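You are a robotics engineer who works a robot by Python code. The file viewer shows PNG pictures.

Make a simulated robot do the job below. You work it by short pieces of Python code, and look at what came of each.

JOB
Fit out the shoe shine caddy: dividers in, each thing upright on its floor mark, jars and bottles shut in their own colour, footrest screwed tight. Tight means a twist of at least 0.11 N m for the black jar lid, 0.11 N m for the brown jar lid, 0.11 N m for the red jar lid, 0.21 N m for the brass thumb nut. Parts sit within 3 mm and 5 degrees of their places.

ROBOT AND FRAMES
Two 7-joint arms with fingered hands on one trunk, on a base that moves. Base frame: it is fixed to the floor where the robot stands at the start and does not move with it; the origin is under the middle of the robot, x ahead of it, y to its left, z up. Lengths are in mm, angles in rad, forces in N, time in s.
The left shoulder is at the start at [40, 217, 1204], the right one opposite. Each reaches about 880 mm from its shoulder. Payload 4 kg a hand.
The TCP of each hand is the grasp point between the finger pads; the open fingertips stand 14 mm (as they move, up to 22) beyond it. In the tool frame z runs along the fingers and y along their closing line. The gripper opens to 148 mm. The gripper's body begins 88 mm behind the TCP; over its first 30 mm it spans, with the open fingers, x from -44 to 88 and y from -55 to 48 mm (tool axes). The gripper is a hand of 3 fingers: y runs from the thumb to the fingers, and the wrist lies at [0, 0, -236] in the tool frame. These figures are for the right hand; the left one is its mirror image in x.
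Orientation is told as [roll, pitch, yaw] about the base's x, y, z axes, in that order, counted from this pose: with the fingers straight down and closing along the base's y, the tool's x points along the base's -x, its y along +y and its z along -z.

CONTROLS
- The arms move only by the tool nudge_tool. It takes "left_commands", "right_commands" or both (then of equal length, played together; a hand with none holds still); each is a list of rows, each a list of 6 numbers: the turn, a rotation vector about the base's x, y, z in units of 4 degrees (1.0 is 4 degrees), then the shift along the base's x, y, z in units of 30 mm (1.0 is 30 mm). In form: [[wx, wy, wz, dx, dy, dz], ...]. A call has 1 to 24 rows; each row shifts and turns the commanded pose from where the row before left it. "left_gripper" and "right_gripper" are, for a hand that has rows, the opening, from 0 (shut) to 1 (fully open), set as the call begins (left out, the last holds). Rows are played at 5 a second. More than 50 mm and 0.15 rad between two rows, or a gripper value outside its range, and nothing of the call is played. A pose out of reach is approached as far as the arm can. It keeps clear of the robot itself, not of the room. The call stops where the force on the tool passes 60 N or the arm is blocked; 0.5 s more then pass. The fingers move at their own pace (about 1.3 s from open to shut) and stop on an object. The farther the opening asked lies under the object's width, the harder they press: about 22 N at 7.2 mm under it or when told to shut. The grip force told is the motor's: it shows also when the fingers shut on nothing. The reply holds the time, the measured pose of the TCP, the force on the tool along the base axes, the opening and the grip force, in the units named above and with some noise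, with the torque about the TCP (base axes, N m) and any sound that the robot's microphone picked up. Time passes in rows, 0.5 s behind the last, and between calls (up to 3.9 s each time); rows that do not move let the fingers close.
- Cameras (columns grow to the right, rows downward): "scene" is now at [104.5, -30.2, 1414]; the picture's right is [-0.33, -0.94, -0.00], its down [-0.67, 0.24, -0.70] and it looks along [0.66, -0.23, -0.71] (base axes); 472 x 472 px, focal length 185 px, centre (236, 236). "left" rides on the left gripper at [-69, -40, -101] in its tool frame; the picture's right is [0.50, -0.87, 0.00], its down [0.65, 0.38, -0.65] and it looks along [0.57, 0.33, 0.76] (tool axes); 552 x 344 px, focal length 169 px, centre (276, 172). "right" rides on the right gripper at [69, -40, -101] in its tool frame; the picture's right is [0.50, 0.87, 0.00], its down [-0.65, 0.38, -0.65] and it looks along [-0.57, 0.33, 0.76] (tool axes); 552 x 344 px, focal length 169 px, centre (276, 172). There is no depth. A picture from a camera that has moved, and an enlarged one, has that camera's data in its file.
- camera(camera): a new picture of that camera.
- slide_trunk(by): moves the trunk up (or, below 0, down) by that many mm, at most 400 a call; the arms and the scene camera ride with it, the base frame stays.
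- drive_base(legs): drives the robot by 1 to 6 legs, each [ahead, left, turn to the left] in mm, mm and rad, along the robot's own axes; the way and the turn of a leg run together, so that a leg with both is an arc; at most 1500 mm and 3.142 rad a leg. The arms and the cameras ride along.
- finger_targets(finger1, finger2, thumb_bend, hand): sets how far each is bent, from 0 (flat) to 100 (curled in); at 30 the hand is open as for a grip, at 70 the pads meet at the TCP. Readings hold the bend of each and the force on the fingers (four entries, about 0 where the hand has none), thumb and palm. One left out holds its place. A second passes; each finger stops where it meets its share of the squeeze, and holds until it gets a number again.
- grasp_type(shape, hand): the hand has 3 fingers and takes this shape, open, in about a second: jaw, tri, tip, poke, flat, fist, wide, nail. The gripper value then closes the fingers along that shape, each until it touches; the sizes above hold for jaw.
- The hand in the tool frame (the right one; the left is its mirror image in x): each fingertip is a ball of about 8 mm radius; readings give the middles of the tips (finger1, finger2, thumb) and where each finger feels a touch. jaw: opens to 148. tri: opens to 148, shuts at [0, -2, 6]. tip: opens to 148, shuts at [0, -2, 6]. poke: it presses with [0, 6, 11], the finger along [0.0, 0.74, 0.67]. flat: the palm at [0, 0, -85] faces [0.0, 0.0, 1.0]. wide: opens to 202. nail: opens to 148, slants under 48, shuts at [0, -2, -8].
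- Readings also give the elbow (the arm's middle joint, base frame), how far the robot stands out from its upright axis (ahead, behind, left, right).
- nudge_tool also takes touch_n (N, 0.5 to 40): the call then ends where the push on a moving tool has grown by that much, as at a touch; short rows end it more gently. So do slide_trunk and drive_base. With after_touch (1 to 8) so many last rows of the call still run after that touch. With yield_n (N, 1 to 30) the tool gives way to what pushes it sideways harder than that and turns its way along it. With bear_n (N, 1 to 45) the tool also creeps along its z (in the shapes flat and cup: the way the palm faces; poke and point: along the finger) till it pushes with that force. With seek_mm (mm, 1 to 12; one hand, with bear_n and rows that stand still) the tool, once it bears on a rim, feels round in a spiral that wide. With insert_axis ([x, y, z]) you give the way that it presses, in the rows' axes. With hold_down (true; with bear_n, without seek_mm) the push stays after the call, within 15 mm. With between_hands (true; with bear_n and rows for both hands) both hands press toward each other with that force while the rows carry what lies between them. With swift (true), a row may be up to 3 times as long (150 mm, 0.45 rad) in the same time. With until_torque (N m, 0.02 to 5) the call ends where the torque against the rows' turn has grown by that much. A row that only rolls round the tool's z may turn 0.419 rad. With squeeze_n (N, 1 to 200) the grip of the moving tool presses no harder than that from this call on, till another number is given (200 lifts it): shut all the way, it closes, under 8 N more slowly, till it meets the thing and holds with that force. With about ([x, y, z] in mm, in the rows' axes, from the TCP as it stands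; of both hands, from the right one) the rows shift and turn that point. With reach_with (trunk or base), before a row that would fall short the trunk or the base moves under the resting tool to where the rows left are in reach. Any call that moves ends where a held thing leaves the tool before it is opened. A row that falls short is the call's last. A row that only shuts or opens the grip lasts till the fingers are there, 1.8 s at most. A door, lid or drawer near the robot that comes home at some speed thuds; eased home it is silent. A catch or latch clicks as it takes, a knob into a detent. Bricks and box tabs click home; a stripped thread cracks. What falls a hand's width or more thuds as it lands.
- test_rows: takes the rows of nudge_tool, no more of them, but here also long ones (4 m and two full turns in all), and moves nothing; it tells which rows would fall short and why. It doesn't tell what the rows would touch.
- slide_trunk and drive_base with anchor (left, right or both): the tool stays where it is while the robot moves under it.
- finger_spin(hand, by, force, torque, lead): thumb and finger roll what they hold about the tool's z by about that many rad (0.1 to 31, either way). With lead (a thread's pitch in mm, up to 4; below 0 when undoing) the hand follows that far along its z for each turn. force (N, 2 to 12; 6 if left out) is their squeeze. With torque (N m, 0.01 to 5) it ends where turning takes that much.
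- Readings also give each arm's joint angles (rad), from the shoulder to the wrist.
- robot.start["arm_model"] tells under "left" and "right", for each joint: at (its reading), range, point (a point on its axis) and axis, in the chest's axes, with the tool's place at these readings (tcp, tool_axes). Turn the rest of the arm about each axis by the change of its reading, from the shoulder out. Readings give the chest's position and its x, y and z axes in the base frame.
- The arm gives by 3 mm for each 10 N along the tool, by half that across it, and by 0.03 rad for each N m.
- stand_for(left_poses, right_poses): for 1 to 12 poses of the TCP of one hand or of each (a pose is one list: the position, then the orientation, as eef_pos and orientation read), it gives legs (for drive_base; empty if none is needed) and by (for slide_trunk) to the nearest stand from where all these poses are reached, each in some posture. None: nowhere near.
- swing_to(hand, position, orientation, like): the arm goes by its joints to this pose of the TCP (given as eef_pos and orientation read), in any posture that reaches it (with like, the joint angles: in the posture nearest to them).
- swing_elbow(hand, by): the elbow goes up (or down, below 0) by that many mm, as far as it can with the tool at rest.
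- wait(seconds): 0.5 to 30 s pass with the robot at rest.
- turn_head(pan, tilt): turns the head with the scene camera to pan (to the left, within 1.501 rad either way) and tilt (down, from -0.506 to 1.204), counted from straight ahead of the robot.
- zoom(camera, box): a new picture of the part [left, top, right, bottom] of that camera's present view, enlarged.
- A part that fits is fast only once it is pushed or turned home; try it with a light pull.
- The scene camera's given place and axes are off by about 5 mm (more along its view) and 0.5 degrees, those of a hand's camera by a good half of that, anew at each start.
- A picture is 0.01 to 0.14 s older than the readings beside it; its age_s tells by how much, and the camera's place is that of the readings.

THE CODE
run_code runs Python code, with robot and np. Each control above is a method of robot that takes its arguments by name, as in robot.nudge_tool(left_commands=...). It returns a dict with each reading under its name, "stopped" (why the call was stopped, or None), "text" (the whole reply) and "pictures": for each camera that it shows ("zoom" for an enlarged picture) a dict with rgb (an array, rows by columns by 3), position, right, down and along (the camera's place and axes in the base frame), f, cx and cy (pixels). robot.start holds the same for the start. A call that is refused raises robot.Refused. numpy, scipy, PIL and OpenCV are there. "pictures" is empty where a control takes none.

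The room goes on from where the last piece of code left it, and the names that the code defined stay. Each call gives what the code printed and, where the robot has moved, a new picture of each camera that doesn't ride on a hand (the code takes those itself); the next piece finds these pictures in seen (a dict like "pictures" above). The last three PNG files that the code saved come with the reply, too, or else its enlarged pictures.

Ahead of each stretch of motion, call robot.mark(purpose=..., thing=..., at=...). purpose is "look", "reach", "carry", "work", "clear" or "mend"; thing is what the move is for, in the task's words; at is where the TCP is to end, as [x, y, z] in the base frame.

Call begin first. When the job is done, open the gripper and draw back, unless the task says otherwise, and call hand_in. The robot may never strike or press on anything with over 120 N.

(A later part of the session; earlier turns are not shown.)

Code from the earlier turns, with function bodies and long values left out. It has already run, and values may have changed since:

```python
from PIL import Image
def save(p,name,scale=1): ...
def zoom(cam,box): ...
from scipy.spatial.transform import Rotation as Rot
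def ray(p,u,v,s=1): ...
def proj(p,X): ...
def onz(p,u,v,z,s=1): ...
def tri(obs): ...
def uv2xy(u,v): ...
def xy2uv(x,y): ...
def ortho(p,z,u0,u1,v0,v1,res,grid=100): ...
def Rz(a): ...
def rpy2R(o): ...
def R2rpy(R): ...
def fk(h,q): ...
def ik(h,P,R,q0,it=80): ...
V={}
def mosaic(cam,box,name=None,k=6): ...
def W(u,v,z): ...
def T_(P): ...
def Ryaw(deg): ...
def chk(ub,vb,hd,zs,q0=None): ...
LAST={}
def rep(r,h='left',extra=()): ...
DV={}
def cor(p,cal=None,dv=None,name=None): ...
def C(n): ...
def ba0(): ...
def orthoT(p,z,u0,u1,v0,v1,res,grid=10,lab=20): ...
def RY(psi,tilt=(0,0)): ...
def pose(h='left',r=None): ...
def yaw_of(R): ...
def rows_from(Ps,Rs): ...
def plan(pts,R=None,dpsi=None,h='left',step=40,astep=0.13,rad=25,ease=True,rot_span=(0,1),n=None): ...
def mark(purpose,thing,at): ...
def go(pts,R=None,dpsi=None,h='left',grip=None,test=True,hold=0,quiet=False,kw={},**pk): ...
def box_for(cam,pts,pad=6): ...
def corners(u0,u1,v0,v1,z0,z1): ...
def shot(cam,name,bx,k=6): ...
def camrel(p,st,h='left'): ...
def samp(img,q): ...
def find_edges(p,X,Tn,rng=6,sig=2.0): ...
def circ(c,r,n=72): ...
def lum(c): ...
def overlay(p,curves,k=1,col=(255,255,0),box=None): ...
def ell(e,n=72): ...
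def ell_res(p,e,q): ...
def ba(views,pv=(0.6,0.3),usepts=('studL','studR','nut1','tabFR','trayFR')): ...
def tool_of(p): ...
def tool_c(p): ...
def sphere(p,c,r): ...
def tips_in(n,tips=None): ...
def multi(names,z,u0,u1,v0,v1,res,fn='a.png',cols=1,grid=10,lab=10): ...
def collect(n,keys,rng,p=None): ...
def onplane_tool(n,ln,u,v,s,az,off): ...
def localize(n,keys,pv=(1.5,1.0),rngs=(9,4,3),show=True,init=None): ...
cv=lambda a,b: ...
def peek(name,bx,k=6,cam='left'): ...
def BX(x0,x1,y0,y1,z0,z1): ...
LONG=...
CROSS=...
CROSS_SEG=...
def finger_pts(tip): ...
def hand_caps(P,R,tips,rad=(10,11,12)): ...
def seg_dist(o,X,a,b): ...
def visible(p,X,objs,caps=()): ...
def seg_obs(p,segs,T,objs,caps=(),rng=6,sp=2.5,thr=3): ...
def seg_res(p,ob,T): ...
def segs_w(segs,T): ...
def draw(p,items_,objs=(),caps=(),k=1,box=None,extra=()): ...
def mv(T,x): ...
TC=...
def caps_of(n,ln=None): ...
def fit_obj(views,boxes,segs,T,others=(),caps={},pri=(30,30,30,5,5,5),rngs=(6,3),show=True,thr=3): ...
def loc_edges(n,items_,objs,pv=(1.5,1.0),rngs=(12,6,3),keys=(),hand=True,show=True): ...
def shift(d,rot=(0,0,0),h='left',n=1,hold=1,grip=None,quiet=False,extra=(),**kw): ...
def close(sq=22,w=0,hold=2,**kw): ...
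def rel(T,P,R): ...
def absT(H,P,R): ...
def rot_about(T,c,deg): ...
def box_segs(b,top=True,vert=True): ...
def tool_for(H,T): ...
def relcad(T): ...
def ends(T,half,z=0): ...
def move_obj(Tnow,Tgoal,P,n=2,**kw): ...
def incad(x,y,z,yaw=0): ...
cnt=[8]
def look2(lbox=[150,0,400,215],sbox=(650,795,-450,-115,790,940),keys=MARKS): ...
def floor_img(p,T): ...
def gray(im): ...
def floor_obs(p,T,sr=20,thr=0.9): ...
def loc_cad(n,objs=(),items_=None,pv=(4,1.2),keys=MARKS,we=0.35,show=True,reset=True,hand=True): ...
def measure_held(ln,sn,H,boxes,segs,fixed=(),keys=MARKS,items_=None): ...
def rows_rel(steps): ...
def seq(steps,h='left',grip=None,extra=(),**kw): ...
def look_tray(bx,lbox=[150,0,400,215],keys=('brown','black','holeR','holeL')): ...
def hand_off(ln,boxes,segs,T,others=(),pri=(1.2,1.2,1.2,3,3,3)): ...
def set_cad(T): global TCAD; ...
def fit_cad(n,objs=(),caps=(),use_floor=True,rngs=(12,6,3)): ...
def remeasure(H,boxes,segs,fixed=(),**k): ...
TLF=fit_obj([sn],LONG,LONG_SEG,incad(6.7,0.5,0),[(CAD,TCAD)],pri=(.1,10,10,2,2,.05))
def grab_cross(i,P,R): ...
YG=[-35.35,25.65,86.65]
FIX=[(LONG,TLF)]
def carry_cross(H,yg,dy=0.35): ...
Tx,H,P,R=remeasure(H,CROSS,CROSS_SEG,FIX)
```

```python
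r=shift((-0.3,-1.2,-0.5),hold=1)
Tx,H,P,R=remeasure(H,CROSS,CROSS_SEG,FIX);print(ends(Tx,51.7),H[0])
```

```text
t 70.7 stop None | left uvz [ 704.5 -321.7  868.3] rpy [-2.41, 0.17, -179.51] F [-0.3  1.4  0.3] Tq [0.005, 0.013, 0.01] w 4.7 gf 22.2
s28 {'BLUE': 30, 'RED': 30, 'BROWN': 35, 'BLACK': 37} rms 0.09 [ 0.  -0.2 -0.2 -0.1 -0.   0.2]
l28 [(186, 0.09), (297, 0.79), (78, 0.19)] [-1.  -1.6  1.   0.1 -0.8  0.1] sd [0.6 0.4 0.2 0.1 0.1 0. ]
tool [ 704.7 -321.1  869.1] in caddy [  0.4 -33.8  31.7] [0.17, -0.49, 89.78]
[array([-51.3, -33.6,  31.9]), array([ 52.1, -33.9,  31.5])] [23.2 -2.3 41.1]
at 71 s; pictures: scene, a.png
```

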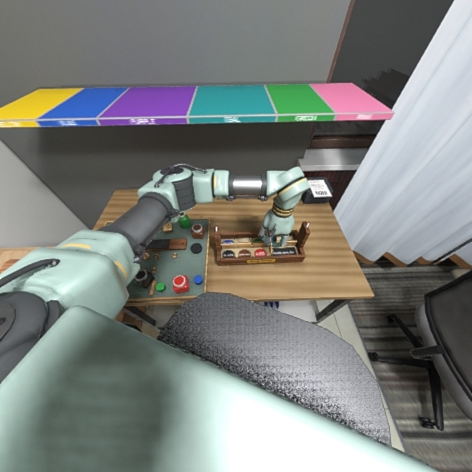

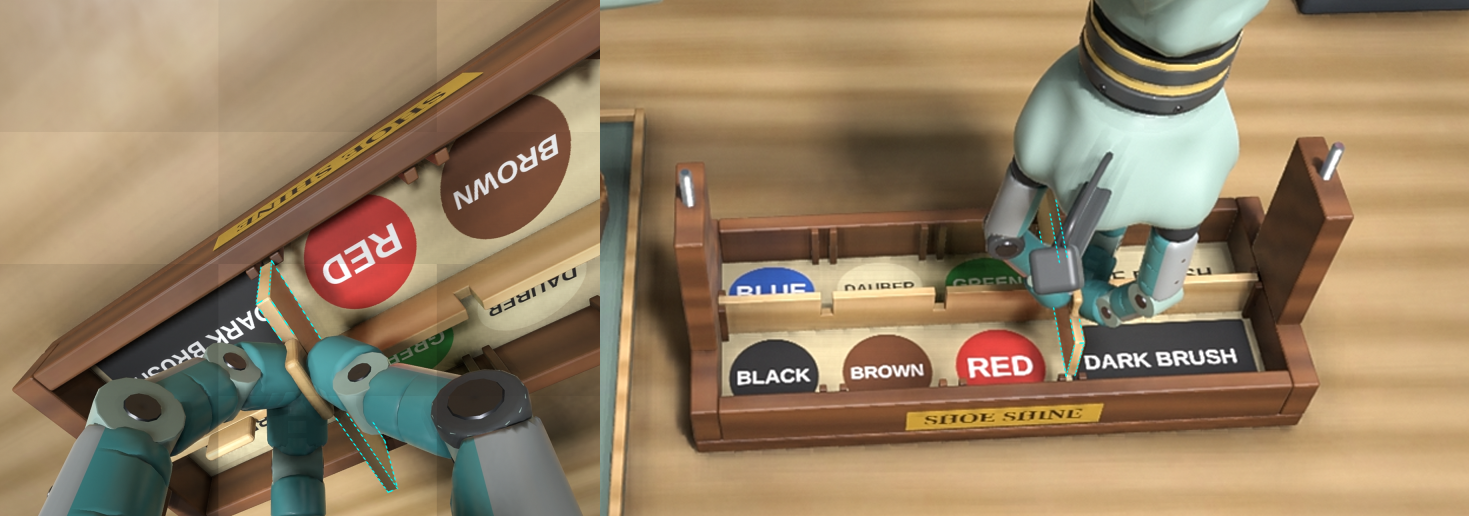

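```python
r=seq([(-0.2,-1.2,0),(0,0,-2),(0,0,-4),(0,0,-4)],touch_n=2)
Tx,H,P,R=remeasure(H,CROSS,CROSS_SEG,FIX);print(ends(Tx,51.7),H[0])
```

```text
t 72.0 stop None | left uvz [ 704.5 -324.1  858.2] rpy [-2.41, 0.17, -179.51] F [ 0.1  0.2 -0.2] Tq [-0.011, -0.026, 0.0] w 4.7 gf 21.6
s29 {'BLUE': 31, 'RED': 25, 'BROWN': 34, 'BLACK': 37} rms 0.09 [ 0.  -0.1 -0.2 -0.  -0.   0.1]
l29 [(142, 0.12), (273, 0.72), (74, 0.19)] [-0.9 -1.   1.   0.2  0.4 -0.5] sd [0.6 0.6 0.3 0.1 0.1 0.1]
tool [ 703.8 -323.2  859.1] in caddy [ -0.2 -35.5  21.9] [-0.25, -0.75, 90.11]
[array([-51.9, -35.6,  21.7]), array([ 51.5, -35.4,  22.1])] [23.5 -2.6 40.9]
at 72 s; pictures: scene, a.png
```

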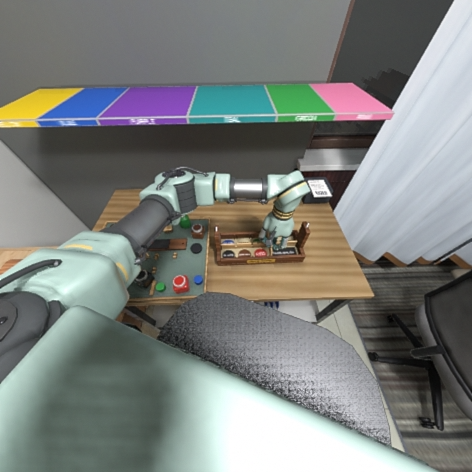

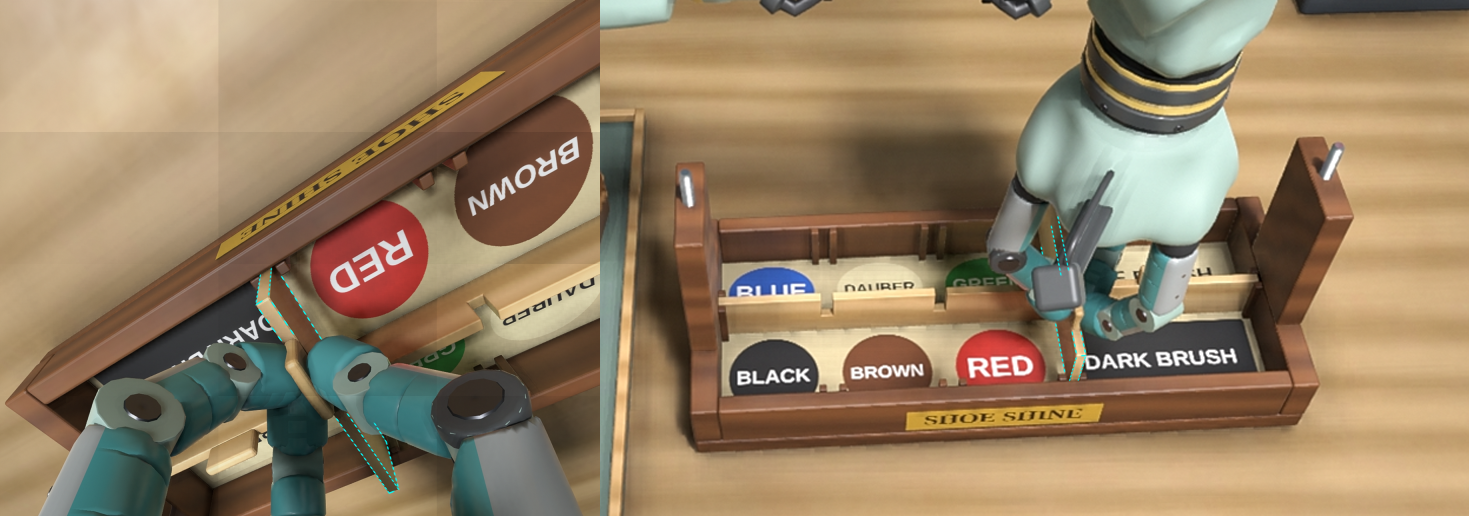

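```python
mark('work','cross divider',P-[0,0,22])
r=seq([(0.3,0.5,-4),(0,0,-4),(0,0,-5),(0,0,-5),(0,0,-3),(0,0,-2),(0,0,-1.5)],touch_n=4)
Tx,H,P,R=remeasure(H,CROSS,CROSS_SEG,FIX);print(ends(Tx,51.7),H[0])
```

```text
t 74.2 stop stopped in row 7 (left hand): the force on the tool changed by as much as was asked; the commanded pose now lies on the row's line, as far along as the tool got | left uvz [ 704.8 -322.3  836.3] rpy [-2.41, 0.17, -179.62] F [-0.7  0.3  2. ] Tq [0.058, -0.008, 0.02] w 4.7 gf 22.0
s30 {'BLUE': 30, 'BROWN': 34, 'BLACK': 38} rms 0.11 [-0.  -0.1 -0.1 -0.   0.  -0.1]
l30 [(90, 0.13), (220, 0.68), (47, 0.23)] [ 0.5 -1.  -0.  -0.8  0.  -0.6] sd [0.7 0.9 0.3 0.1 0.1 0.1]
tool [ 704.7 -322.8  836.5] in caddy [ -0.7 -34.7   1.1] [0.57, -0.86, 89.75]
[array([-52.4, -34.5,   1.6]), array([ 51. , -34.9,   0.6])] [22.2 -3.1 39. ]
at 74 s; pictures: scene, a.png
```

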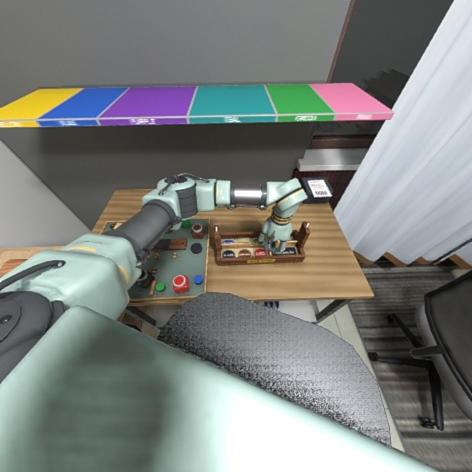

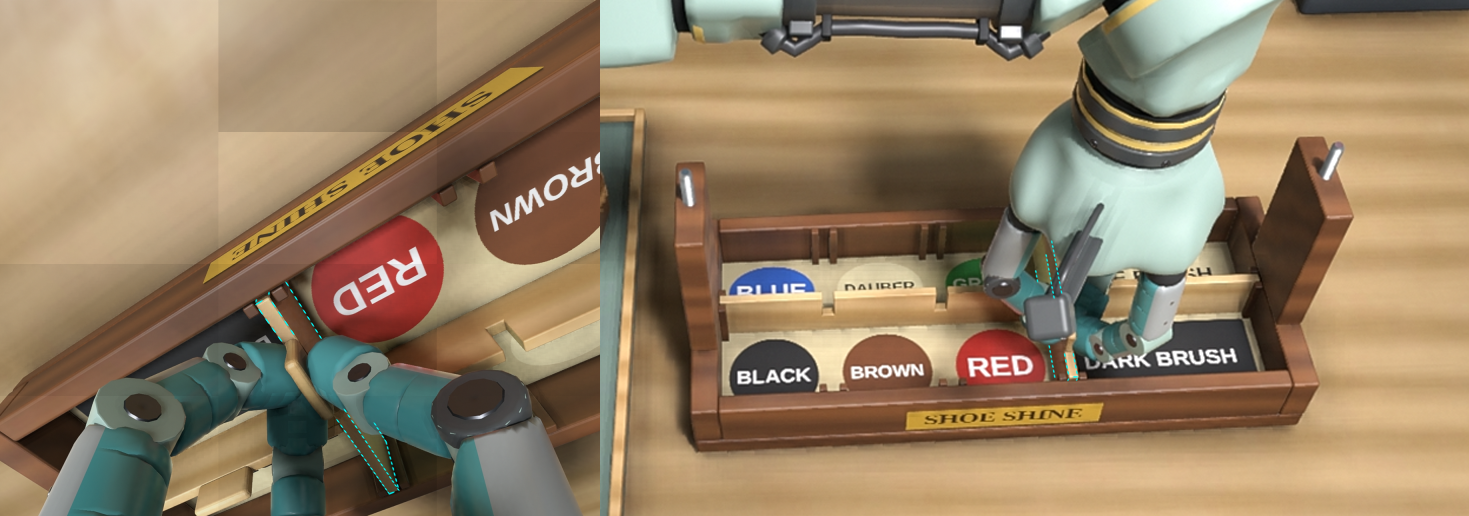

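```python
def release(w,thing,at):
    mark('clear',thing,at)
    r=shift((0,0,0),hold=0,grip=w,quiet=True)
    ff=max(r['left_finger forces']);print('released: w',r['left_gripper_width'],'gf',r['left_finger_force'],'max finger force',ff,'F',r['left_ft_force'])
    if r['left_finger_force']>2: raise RuntimeError('not free')
def to_cross(i):
    P,R=pose();T=TC[i];tg=T[0]+T[1]@[-3.4,24.3,69]
    mark('reach','cross divider',tg-[0,0,27])
    go([P+[0,0,75 if P[1]<-230 else 130],(700,-190 if P[1]<-230 else -170,968),(704,-70,968),tg+[0,-10,55],tg],RY(90.2),dpsi=-90,rad=45,rot_span=(0.15,0.85))
    ln,sn=look_tray((590,830,-450,370,785,860),keys=('brown','black','holeR','holeL'))
    fit_cad(sn,FIX)
    TC[i]=fit_obj([sn],CROSS,CROSS_SEG,TC[i],(),{sn:caps_of(ln)},pri=(.1,10,30,2,5,.05))
    P,R=hand_off(ln,CROSS,CROSS_SEG,TC[i])
    Image.fromarray(draw(C(sn),[(CROSS_SEG,TC[i])],[(CROSS,TC[i])],caps_of(ln),1)).save('b.png');return P,R
release(20,'cross divider',P+[0,0,60])
FIX.append((CROSS,incad(0,YG[0]+.3,0,90)))
P,R=to_cross(1)
```

```text
released: w 20.9 gf 0.1 max finger force 0.1 F [-0.2, 0.0, 0.3]
t 80.5 stop None | left uvz [705.9 211.  856.1] rpy [0.34, 0.06, 90.48] F [ 0.5  1.3 -0.1] Tq [0.017, -0.014, -0.01] w 20.4 gf 0.1
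s31 {'brown': 60, 'black': 59, 'holeR': 24, 'holeL': 17} rms 0.29 [ 0.1  0.1 -0.  -0.1  0.   0.1]
caddy [ 727.1 -283.3  796.4] 0.58 184 0.24
fit [710.2 188.4 786.9] [-0.0, -0.45, 0.31] {'s31': (139, 0.27)}
l31 n 102 {} med 0.35 [ 0.1  0.2  0.3 -0.8  0.1 -0.7]
tool [706.8 211.9 856.8] 90.38
at 81 s; pictures: scene, b.png
```

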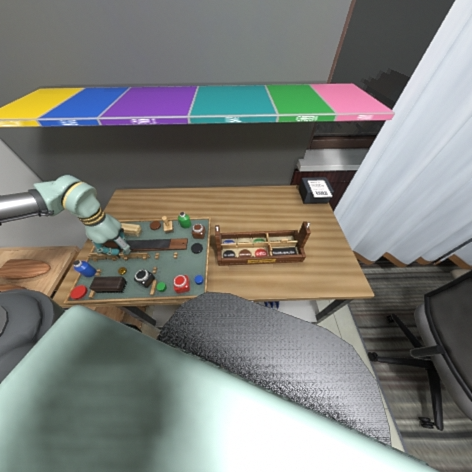

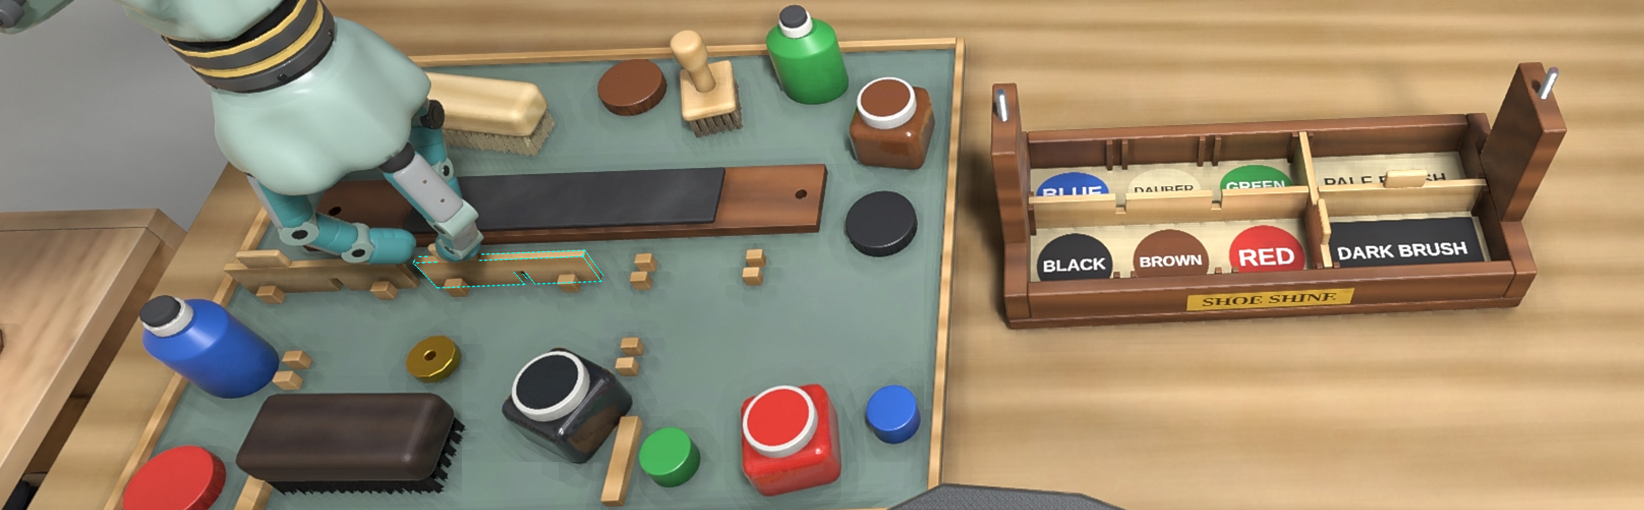

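```python
H=grab_cross(1,P,R)
assert H is not None and abs(H[0][2]-41.5)<3.5 and LAST['left_finger_force']>15
def carry_cross(H,yg,dy=0.3):
    Tg=incad(0,yg+dy,36,90);Pg,Rg=tool_for(H,Tg);P,R=pose()
    mark('carry','cross divider',Pg-[0,0,36])
    pts=[P+[0,0,70],(700,-20,998),(700,-175 if yg<50 else Pg[1],998)]+([Pg+[0,0,80]] if yg<50 else [])+[Pg]
    return go(pts,Rg,dpsi=90,rad=45,rot_span=(0.13,0.8),step=36,hold=1)
r=carry_cross(H,YG[1])
Tx,H,P,R=remeasure(H,CROSS,CROSS_SEG,FIX);print(ends(Tx,51.7),H[0],LAST['left_joint angles'])
```

```text
t 82.1 stop None | left uvz [705.4 211.7 827.5] rpy [0.34, 0.06, 90.37] F [ 0.4  0.2 -0.3] Tq [0.033, 0.025, 0.03] w 20.4 gf 0.0
t 83.6 stop None | left uvz [705.9 211.8 827.2] rpy [0.34, 0.06, 90.37] F [ 0.2 -0.5 -0.1] Tq [0.0, 0.0, -0.01] w 7.1 gf 22.3
    left_fingertips [[-5.9, 3.6, 4.1], [5.0, 4.1, 5.2], [0.2, -11.2, 5.2]]
    left_finger forces [0.1, 0.1, 0.1, 0.0, 19.0, 0.0]
    left_bend [71.0, 71.0, 67.0]
fit [709.5 189.4 787.2] [0.26, 0.7, 0.43] {'l32': (108, 0.51)}
[23.3 -3.5 40.1]
t 89.0 stop None | left uvz [ 705.3 -262.6  874.1] rpy [-0.46, -0.06, -179.45] F [-0.4 -0.7  1.6] Tq [0.004, -0.009, 0.0] w 7.6 gf 22.6
s33 {'BLUE': 29, 'RED': 20, 'BROWN': 21, 'BLACK': 37} rms 0.2 [ 0.   0.  -0.   0.  -0.   0.1]
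l33 [(222, 0.09), (351, 0.82), (99, 0.28)] [-0.6  0.3 -0.6 -1.4 -0.5 -1. ] sd [0.4 0.3 0.2 0.1 0.1 0. ]
tool [ 704.8 -263.   873.9] in caddy [ 0.6 24.  38.3] [0.62, 0.78, 89.64]
[array([-51.1,  24.3,  38.8]), array([52.3, 23.6, 37.7])] [22.7 -3.2 39.2] [1.302, 0.466, -1.48, 1.756, -2.445, 1.937, 2.62]
at 89 s; pictures: scene, a.png
```

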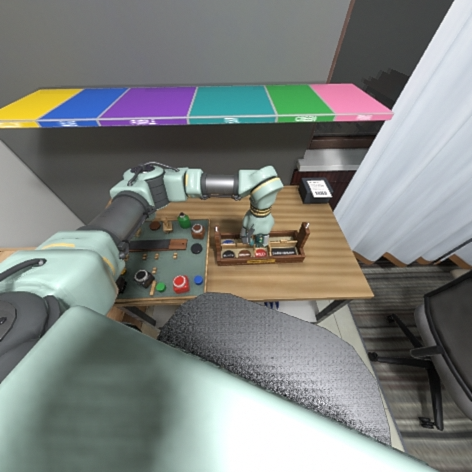

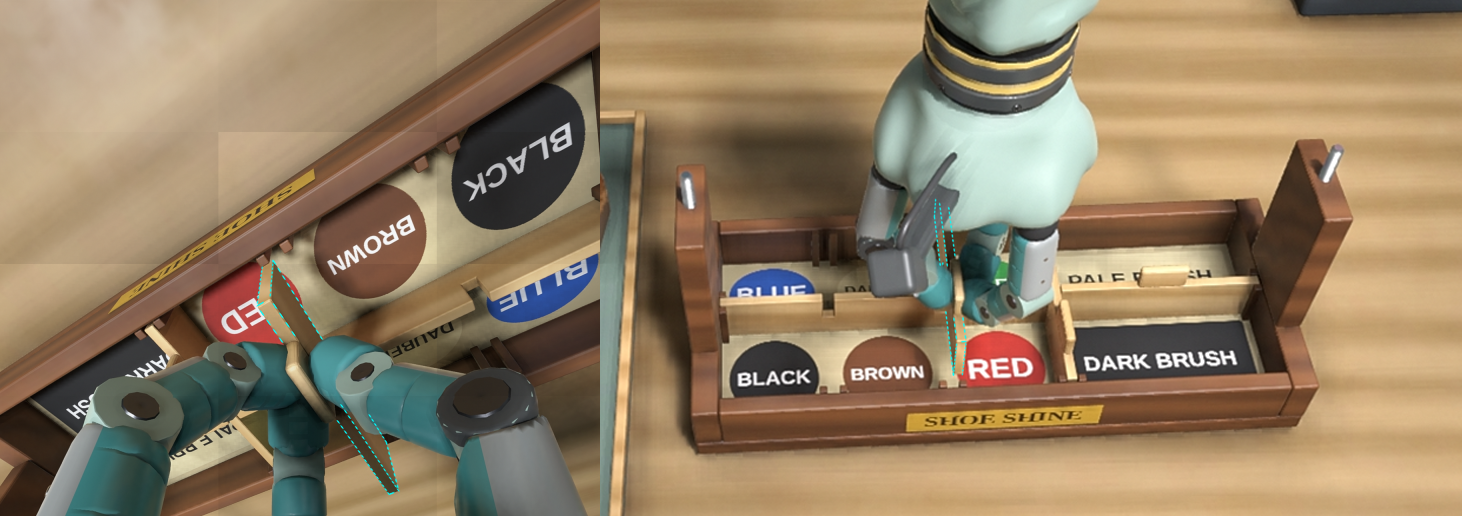

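```python
def align(Tx,Tg,P,gain=0.75,rgain=0.5,**kw):
    rv=Rot.from_matrix(Tg[1]@Tx[1].T).as_rotvec()*rgain;dR=Rot.from_rotvec(rv).as_matrix()
    e=(Tg[0]-Tx[0])*[gain,gain,1];d=Tx[0]+e+dR@(P-Tx[0])-P;print('move',d,np.round(np.degrees(rv),2).tolist())
    return d,np.degrees(rv)
d,rv=align(Tx,incad(0.1,YG[1]+0.3,32.8,90),P);r=shift(d,rv,hold=0)
Tx,H,P,R=remeasure(H,CROSS,CROSS_SEG,FIX);print(ends(Tx,51.7),H[0])
```

```text
move [-0.6  1.1 -5.6] [0.39, -0.31, 0.18]
t 89.7 stop None | left uvz [ 704.2 -260.2  869. ] rpy [-0.8, 0.57, -179.45] F [-0.7 -0.4 -0.6] Tq [0.0, 0.0, -0.01] w 7.6 gf 21.7
s34 {'BLUE': 29, 'RED': 19, 'BLACK': 37} rms 0.64 [ 0.  -0.1 -0.4 -0.1  0.1  1. ]
l34 [(224, 0.08), (324, 0.86), (93, 0.32)] [-0.5 -3.6 -0.4  0.5 -2.1 -0.3] sd [0.4 0.3 0.2 0.1 0.1 0. ]
tool [ 703.5 -261.4  869.4] in caddy [-0.6 25.9 34.3] [0.29, 0.58, 89.5]
[array([-52.3,  26.3,  34.6]), array([51.1, 25.4, 34. ])] [22.5 -3.3 38.9]
at 90 s; pictures: scene, a.png
```

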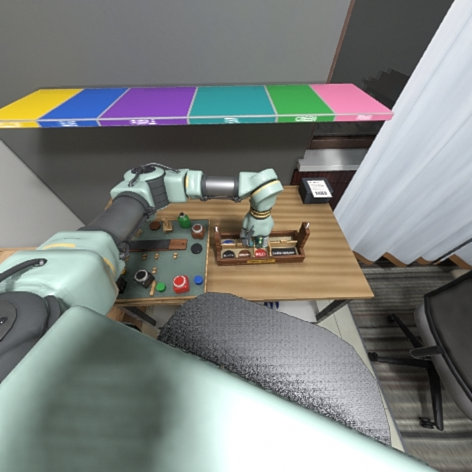

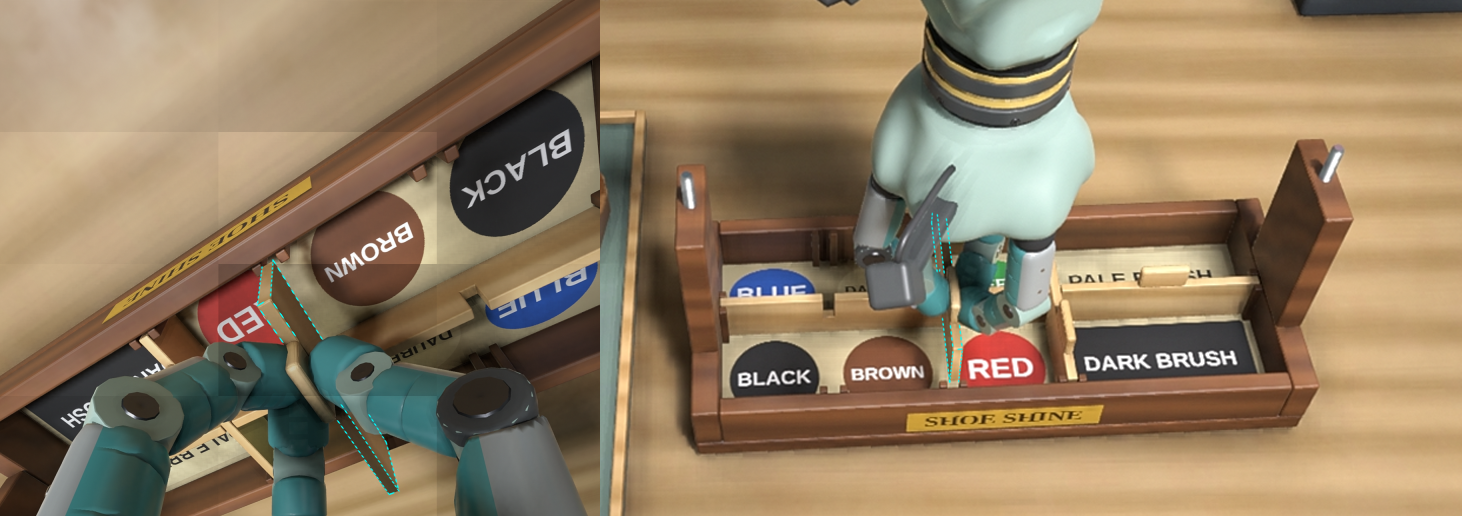

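```python
mark('work','cross divider',P-[0,0,33])
r=seq([(0.2,0,-2,0,0,0.25),(0,0,-4),(0,0,-5),(0,0,-5),(0,0,-5),(0,0,-5),(0,0,-4),(0,0,-3),(0,0,-2),(0,0,-1.5)],touch_n=3)
Tx,H2,P,R=remeasure(H,CROSS,CROSS_SEG,FIX);print(ends(Tx,51.7),H2[0])
```

```text
t 91.1 stop stopped in row 4 (left hand): the force on the tool changed by as much as was asked; the commanded pose now lies on the row's line, as far along as the tool got | left uvz [ 704.4 -260.1  861.9] rpy [-0.97, 0.63, -178.94] F [1.6 0.4 1.4] Tq [0.055, 0.024, 0.0] w 7.7 gf 21.6
s35 {'BLUE': 29, 'RED': 18, 'BLACK': 37} rms 0.67 [ 0.1 -0.1 -0.2 -0.1  0.   0.8]
l35 [(212, 0.09), (298, 0.83), (92, 0.32)] [-0.9 -1.   0.5  0.  -0.9 -1.3] sd [0.4 0.2 0.2 0.1 0.1 0. ]
tool [ 704.1 -261.2  862.4] in caddy [-0.6 26.6 27.1] [1.5, 0.04, 90.02]
[array([-52.3,  26.6,  28.4]), array([51.1, 26.6, 25.7])] [21.9 -3.4 39.2]
at 91 s; pictures: scene, a.png
```

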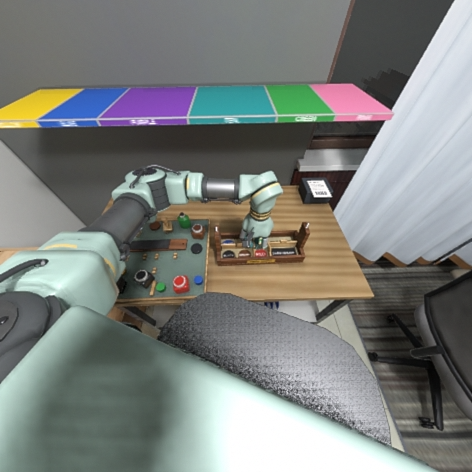

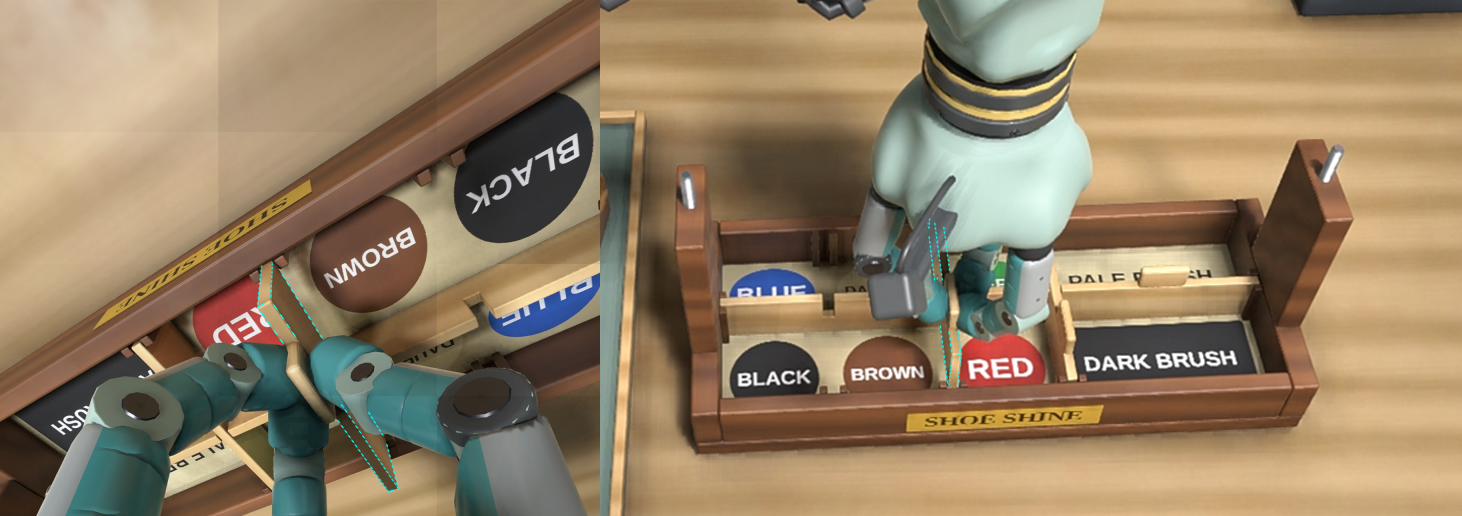

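```python
d,rv=align(Tx,incad(0,YG[1]+0.0,28,90),P,gain=1.0,rgain=0.6)
r=seq([tuple(np.r_[d,rv]),(0,0,-2),(0,0,-5),(0,0,-5),(0,0,-5),(0,0,-5),(0,0,-3),(0,0,-2),(0,0,-2),(0,0,-1)],touch_n=4)
Tx,H2,P,R=remeasure(H2,CROSS,CROSS_SEG,FIX);print(ends(Tx,51.7),H2[0])
```

```text
move [ 0.  -1.   0.6] [0.03, -0.9, -0.01]
t 93.5 stop None | left uvz [ 703.  -261.3  834.8] rpy [-0.8, 1.43, -178.94] F [1.5 0.8 3.6] Tq [0.009, 0.004, 0.02] w 7.7 gf 21.6
s36 {'BLUE': 30, 'BLACK': 36} rms 0.11 [ 0.1  0.  -0.1  0.1 -0.1  0.1]
l36 [(122, 0.11), (198, 0.72), (41, 0.36)] [ 0.8 -2.6  0.8  0.1  0.  -0.2] sd [0.6 0.3 0.2 0.1 0.1 0. ]
tool [ 703.2 -261.5  834.4] in caddy [-0.6 26.3 -0. ] [-0.05, 0.07, 90.19]
[array([-52.3,  26.1,  -0.1]), array([51.1, 26.5,  0. ])] [22.2 -3.6 38.5]
at 93 s; pictures: scene, a.png
```

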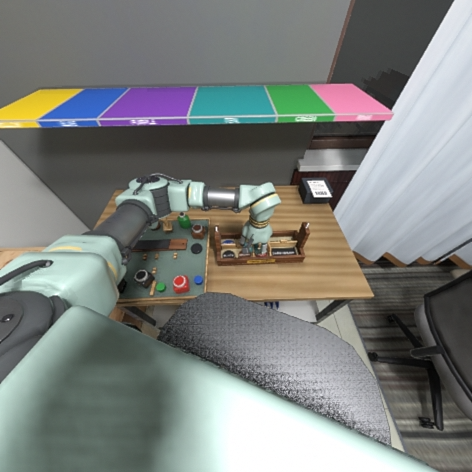

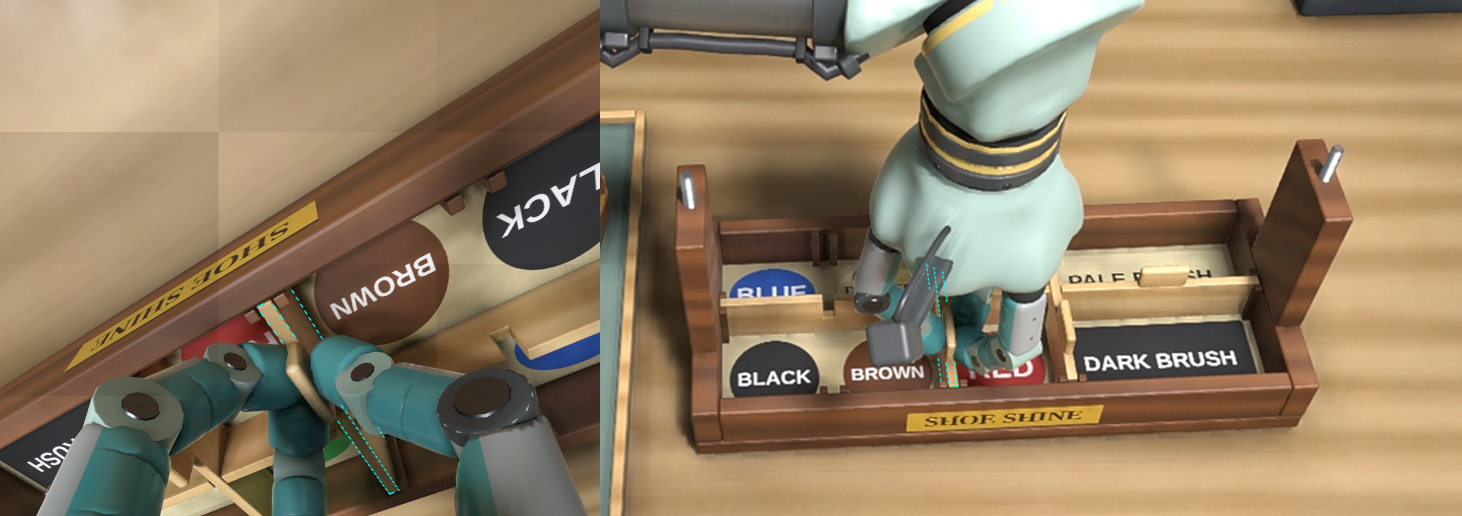

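```python
release(19,'cross divider',P+[0,0,60])
FIX.append((CROSS,incad(-0.3,YG[1]+.5,0,90)))
P,R=to_cross(2)
shot('left','l37w',(560,900,100,375,785,860),k=4);DV['l37w']=DV['l%d'%cnt[0]];save(V['l37w'],'a.png',0.6)
```

```text
released: w 18.1 gf 0.0 max finger force 0.1 F [-0.3, 1.0, -0.4]
t 100.9 stop None | left uvz [706.5 328.1 854.6] rpy [0.0, 0.17, 90.19] F [ 0.1 -0.2 -0.6] Tq [-0.009, -0.004, -0.01] w 19.0 gf 0.1
s37 {'brown': 60, 'black': 58, 'holeR': 24, 'holeL': 24} rms 0.26 [ 0.1 -0.   0.1 -0.   0.1  0.2]
caddy [ 727.1 -283.3  796.4] 0.58 183 0.25
fit [709.7 303.6 787.1] [-0.0, -0.51, 0.14] {'s37': (144, 0.32)}
l37 n 101 {} med 0.33 [ 0.2  0.   1.5 -0.9 -1.7 -0.9]
tool [706.4 328.5 854.3] 90.14
at 101 s; pictures: scene, b.png, a.png
```

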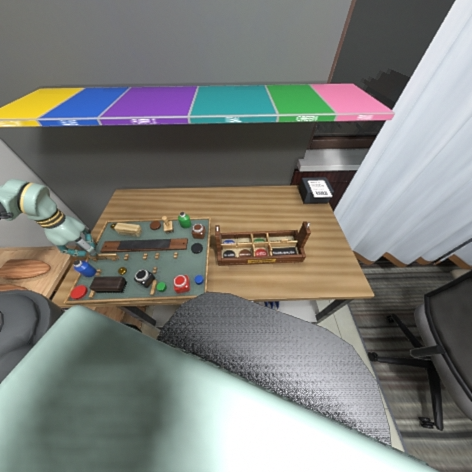

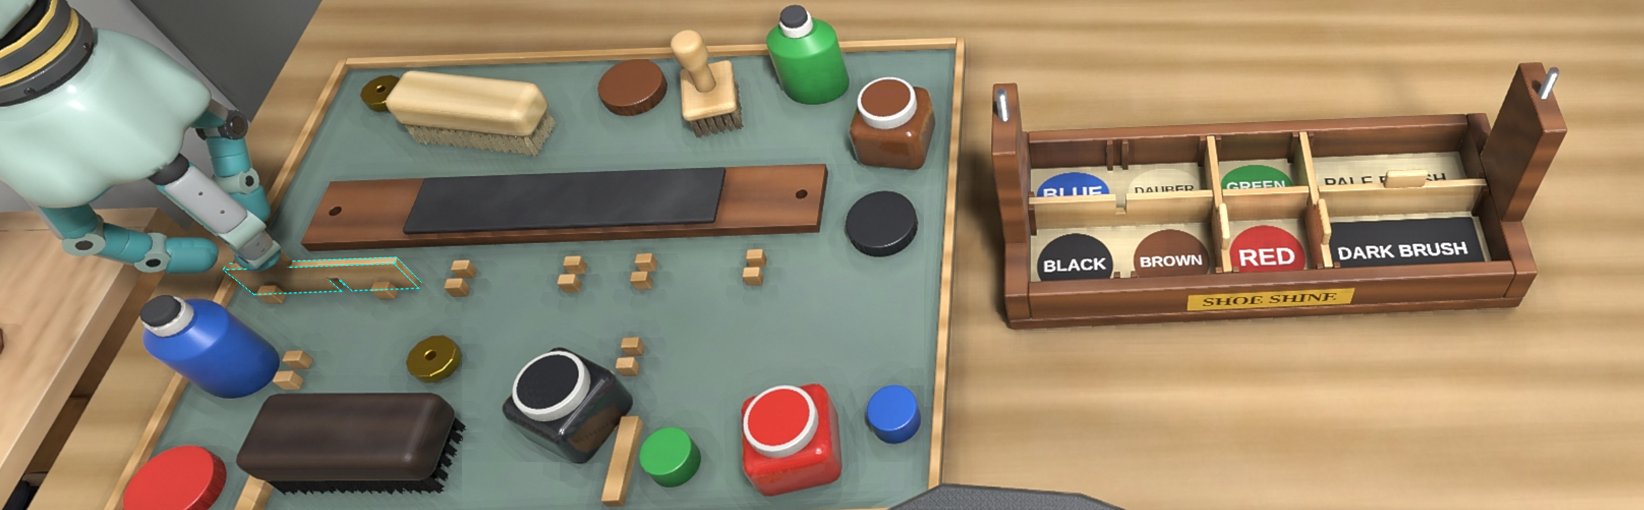

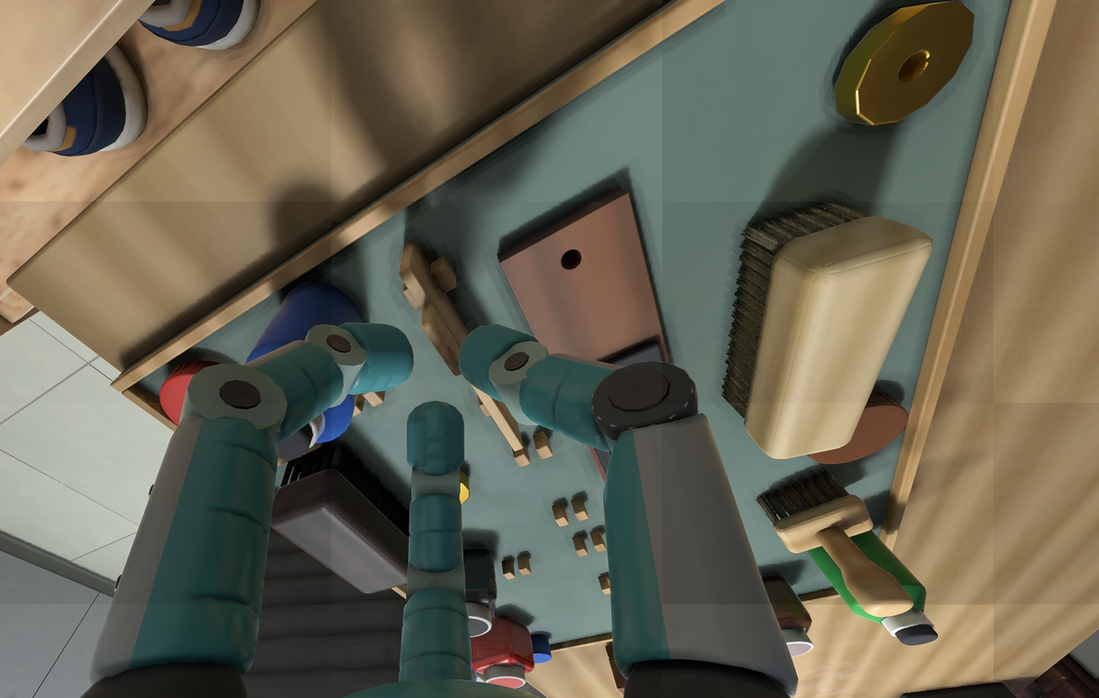

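```python
H=grab_cross(2,P,R)
assert H is not None and abs(H[0][2]-41.5)<3.5 and LAST['left_finger_force']>15
r=carry_cross(H,YG[2],dy=1.3)
Tx,H,P,R=remeasure(H,CROSS,CROSS_SEG,FIX);print(ends(Tx,51.7),H[0],LAST['left_joint angles'])
```

```text
t 102.5 stop None | left uvz [704.9 328.  829.7] rpy [0.0, 0.17, 90.19] F [-0.7  0.8 -0.6] Tq [0.001, 0.022, 0.04] w 19.0 gf 0.0
t 104.0 stop None | left uvz [705.3 327.9 829.5] rpy [-0.06, 0.17, 90.19] F [ 0.6  0.5 -0.4] Tq [-0.024, -0.021, 0.0] w 6.6 gf 22.6
    left_fingertips [[-5.5, 3.7, 3.8], [6.3, 4.2, 3.7], [0.5, -10.9, 5.5]]
    left_finger forces [0.0, 0.0, 0.1, 0.1, 20.1, 0.1]
    left_bend [71.0, 71.0, 68.0]
fit [708.7 302.6 788.6] [0.4, -0.2, 0.35] {'l38': (107, 0.49)}
[24.6 -3.8 40.3]
t 109.1 stop None | left uvz [ 699.1 -199.9  872.2] rpy [0.52, -0.0, -179.91] F [-0.2 -0.6 -0.1] Tq [0.008, -0.018, -0.01] w 6.4 gf 21.7
s39 {'GREEN': 27, 'RED': 27, 'BROWN': 22, 'BLACK': 24} rms 0.12 [ 0.  -0.  -0.  -0.   0.   0.3]
l39 [(188, 0.08), (399, 0.86), (25, 0.21)] [-1.9 -3.   0.8 -0.4 -0.8  0.6] sd [0.7 0.3 0.3 0.1 0.1 0.1]
tool [ 698.5 -201.5  873. ] in caddy [-2.9 84.6 36. ] [0.03, 1.8, 90.07]
[array([-54.6,  84.5,  36. ]), array([48.8, 84.7, 36. ])] [24.9 -3.2 40.5] [1.29, 0.642, -1.485, 1.934, -2.423, 1.895, 2.639]
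at 109 s; pictures: scene, a.png
```

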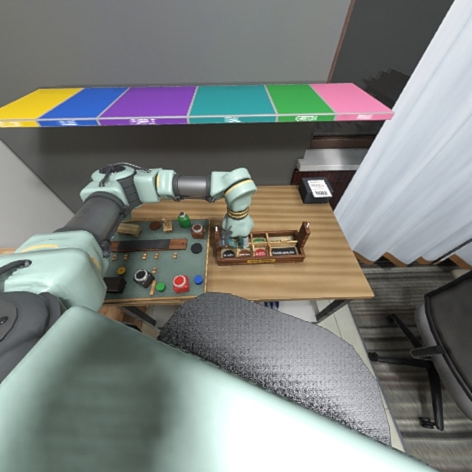

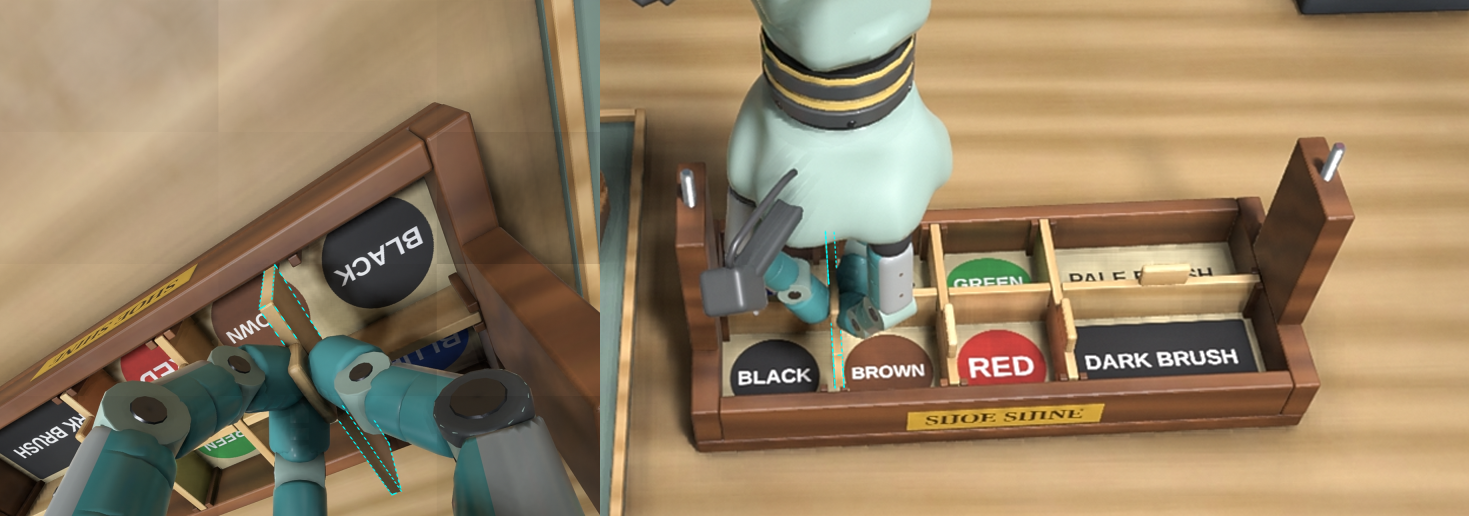

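```python
d,rv=align(Tx,incad(0.2,YG[2]+0.1,32.5,90),P,gain=0.75,rgain=0.5);r=shift(d,rv,hold=0)
Tx,H,P,R=remeasure(H,CROSS,CROSS_SEG,FIX);print(ends(Tx,51.7),H[0])
```

```text
move [ 2.3  1.  -3.5] [0.9, -0.01, -0.04]
t 110.5 stop None | left uvz [ 702.2 -197.4  870.5] rpy [-0.63, 0.06, -179.74] F [-0.1  0.4  0.5] Tq [0.056, -0.03, -0.02] w 6.4 gf 21.4
s40 {'GREEN': 27, 'RED': 27, 'BROWN': 26, 'BLACK': 24} rms 0.13 [-0.  -0.   0.1  0.   0.   0.2]
l40 [(174, 0.09), (367, 0.93), (25, 0.27)] [-2.5  0.5  0.6 -0.8  0.8 -0.5] sd [0.7 0.4 0.3 0.1 0.1 0.1]
tool [ 701.9 -200.   869. ] in caddy [ 0.4 86.9 32.3] [0.01, 0.76, 90.04]
[array([-51.3,  86.9,  32.3]), array([52.1, 87. , 32.2])] [24.8 -3.2 40.3]
at 111 s; pictures: scene, a.png
```

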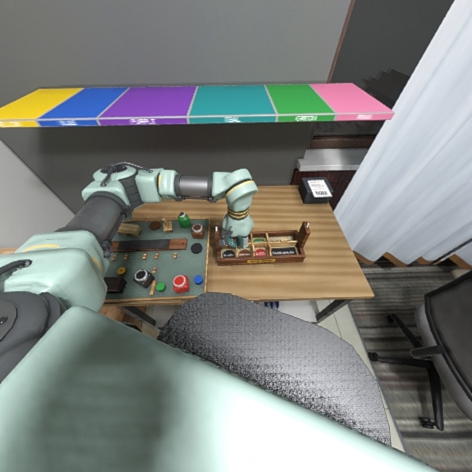

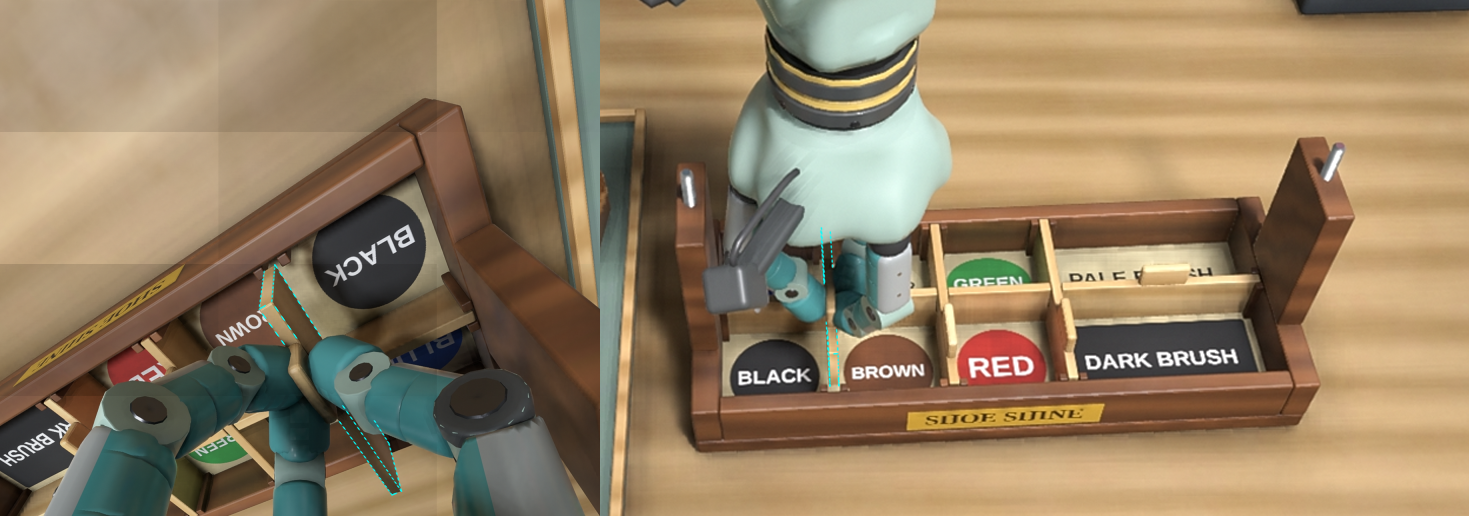

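```python
mark('work','cross divider',P-[0,0,32])
r=seq([(0,-0.1,-2),(0,0,-4),(0,0,-5),(0,0,-5),(0,0,-5),(0,0,-5),(0,0,-3),(0,0,-2),(0,0,-2),(0,0,-1)],touch_n=3.5)
Tx,H2,P,R=remeasure(H,CROSS,CROSS_SEG,FIX);print(ends(Tx,51.7),H2[0])
```

```text
t 113.3 stop stopped in row 10 (left hand): the force on the tool changed by as much as was asked; the commanded pose now lies on the row's line, as far along as the tool got | left uvz [ 702.5 -198.3  836.1] rpy [-0.63, 0.06, -179.74] F [-2.1  0.5  1.4] Tq [0.026, -0.011, 0.02] w 6.4 gf 22.3
s41 {'GREEN': 27, 'RED': 27} rms 0.15 [-0.1 -0.   0.  -0.1 -0.   0.1]
l41 [(58, 0.1), (247, 1.18)] [ 2.3 -0.4  1.4 -0.9 -0.6 -0.1] sd [1.2 0.6 0.4 0.1 0.2 0.1]
tool [ 702.5 -199.8  836.2] in caddy [ 0.7 87.2 -0.1] [-0.02, 0.55, 89.89]
[array([-51. ,  87.3,  -0.1]), array([52.4, 87.1, -0. ])] [24.6 -3.2 39.8]
at 113 s; pictures: scene, a.png
```

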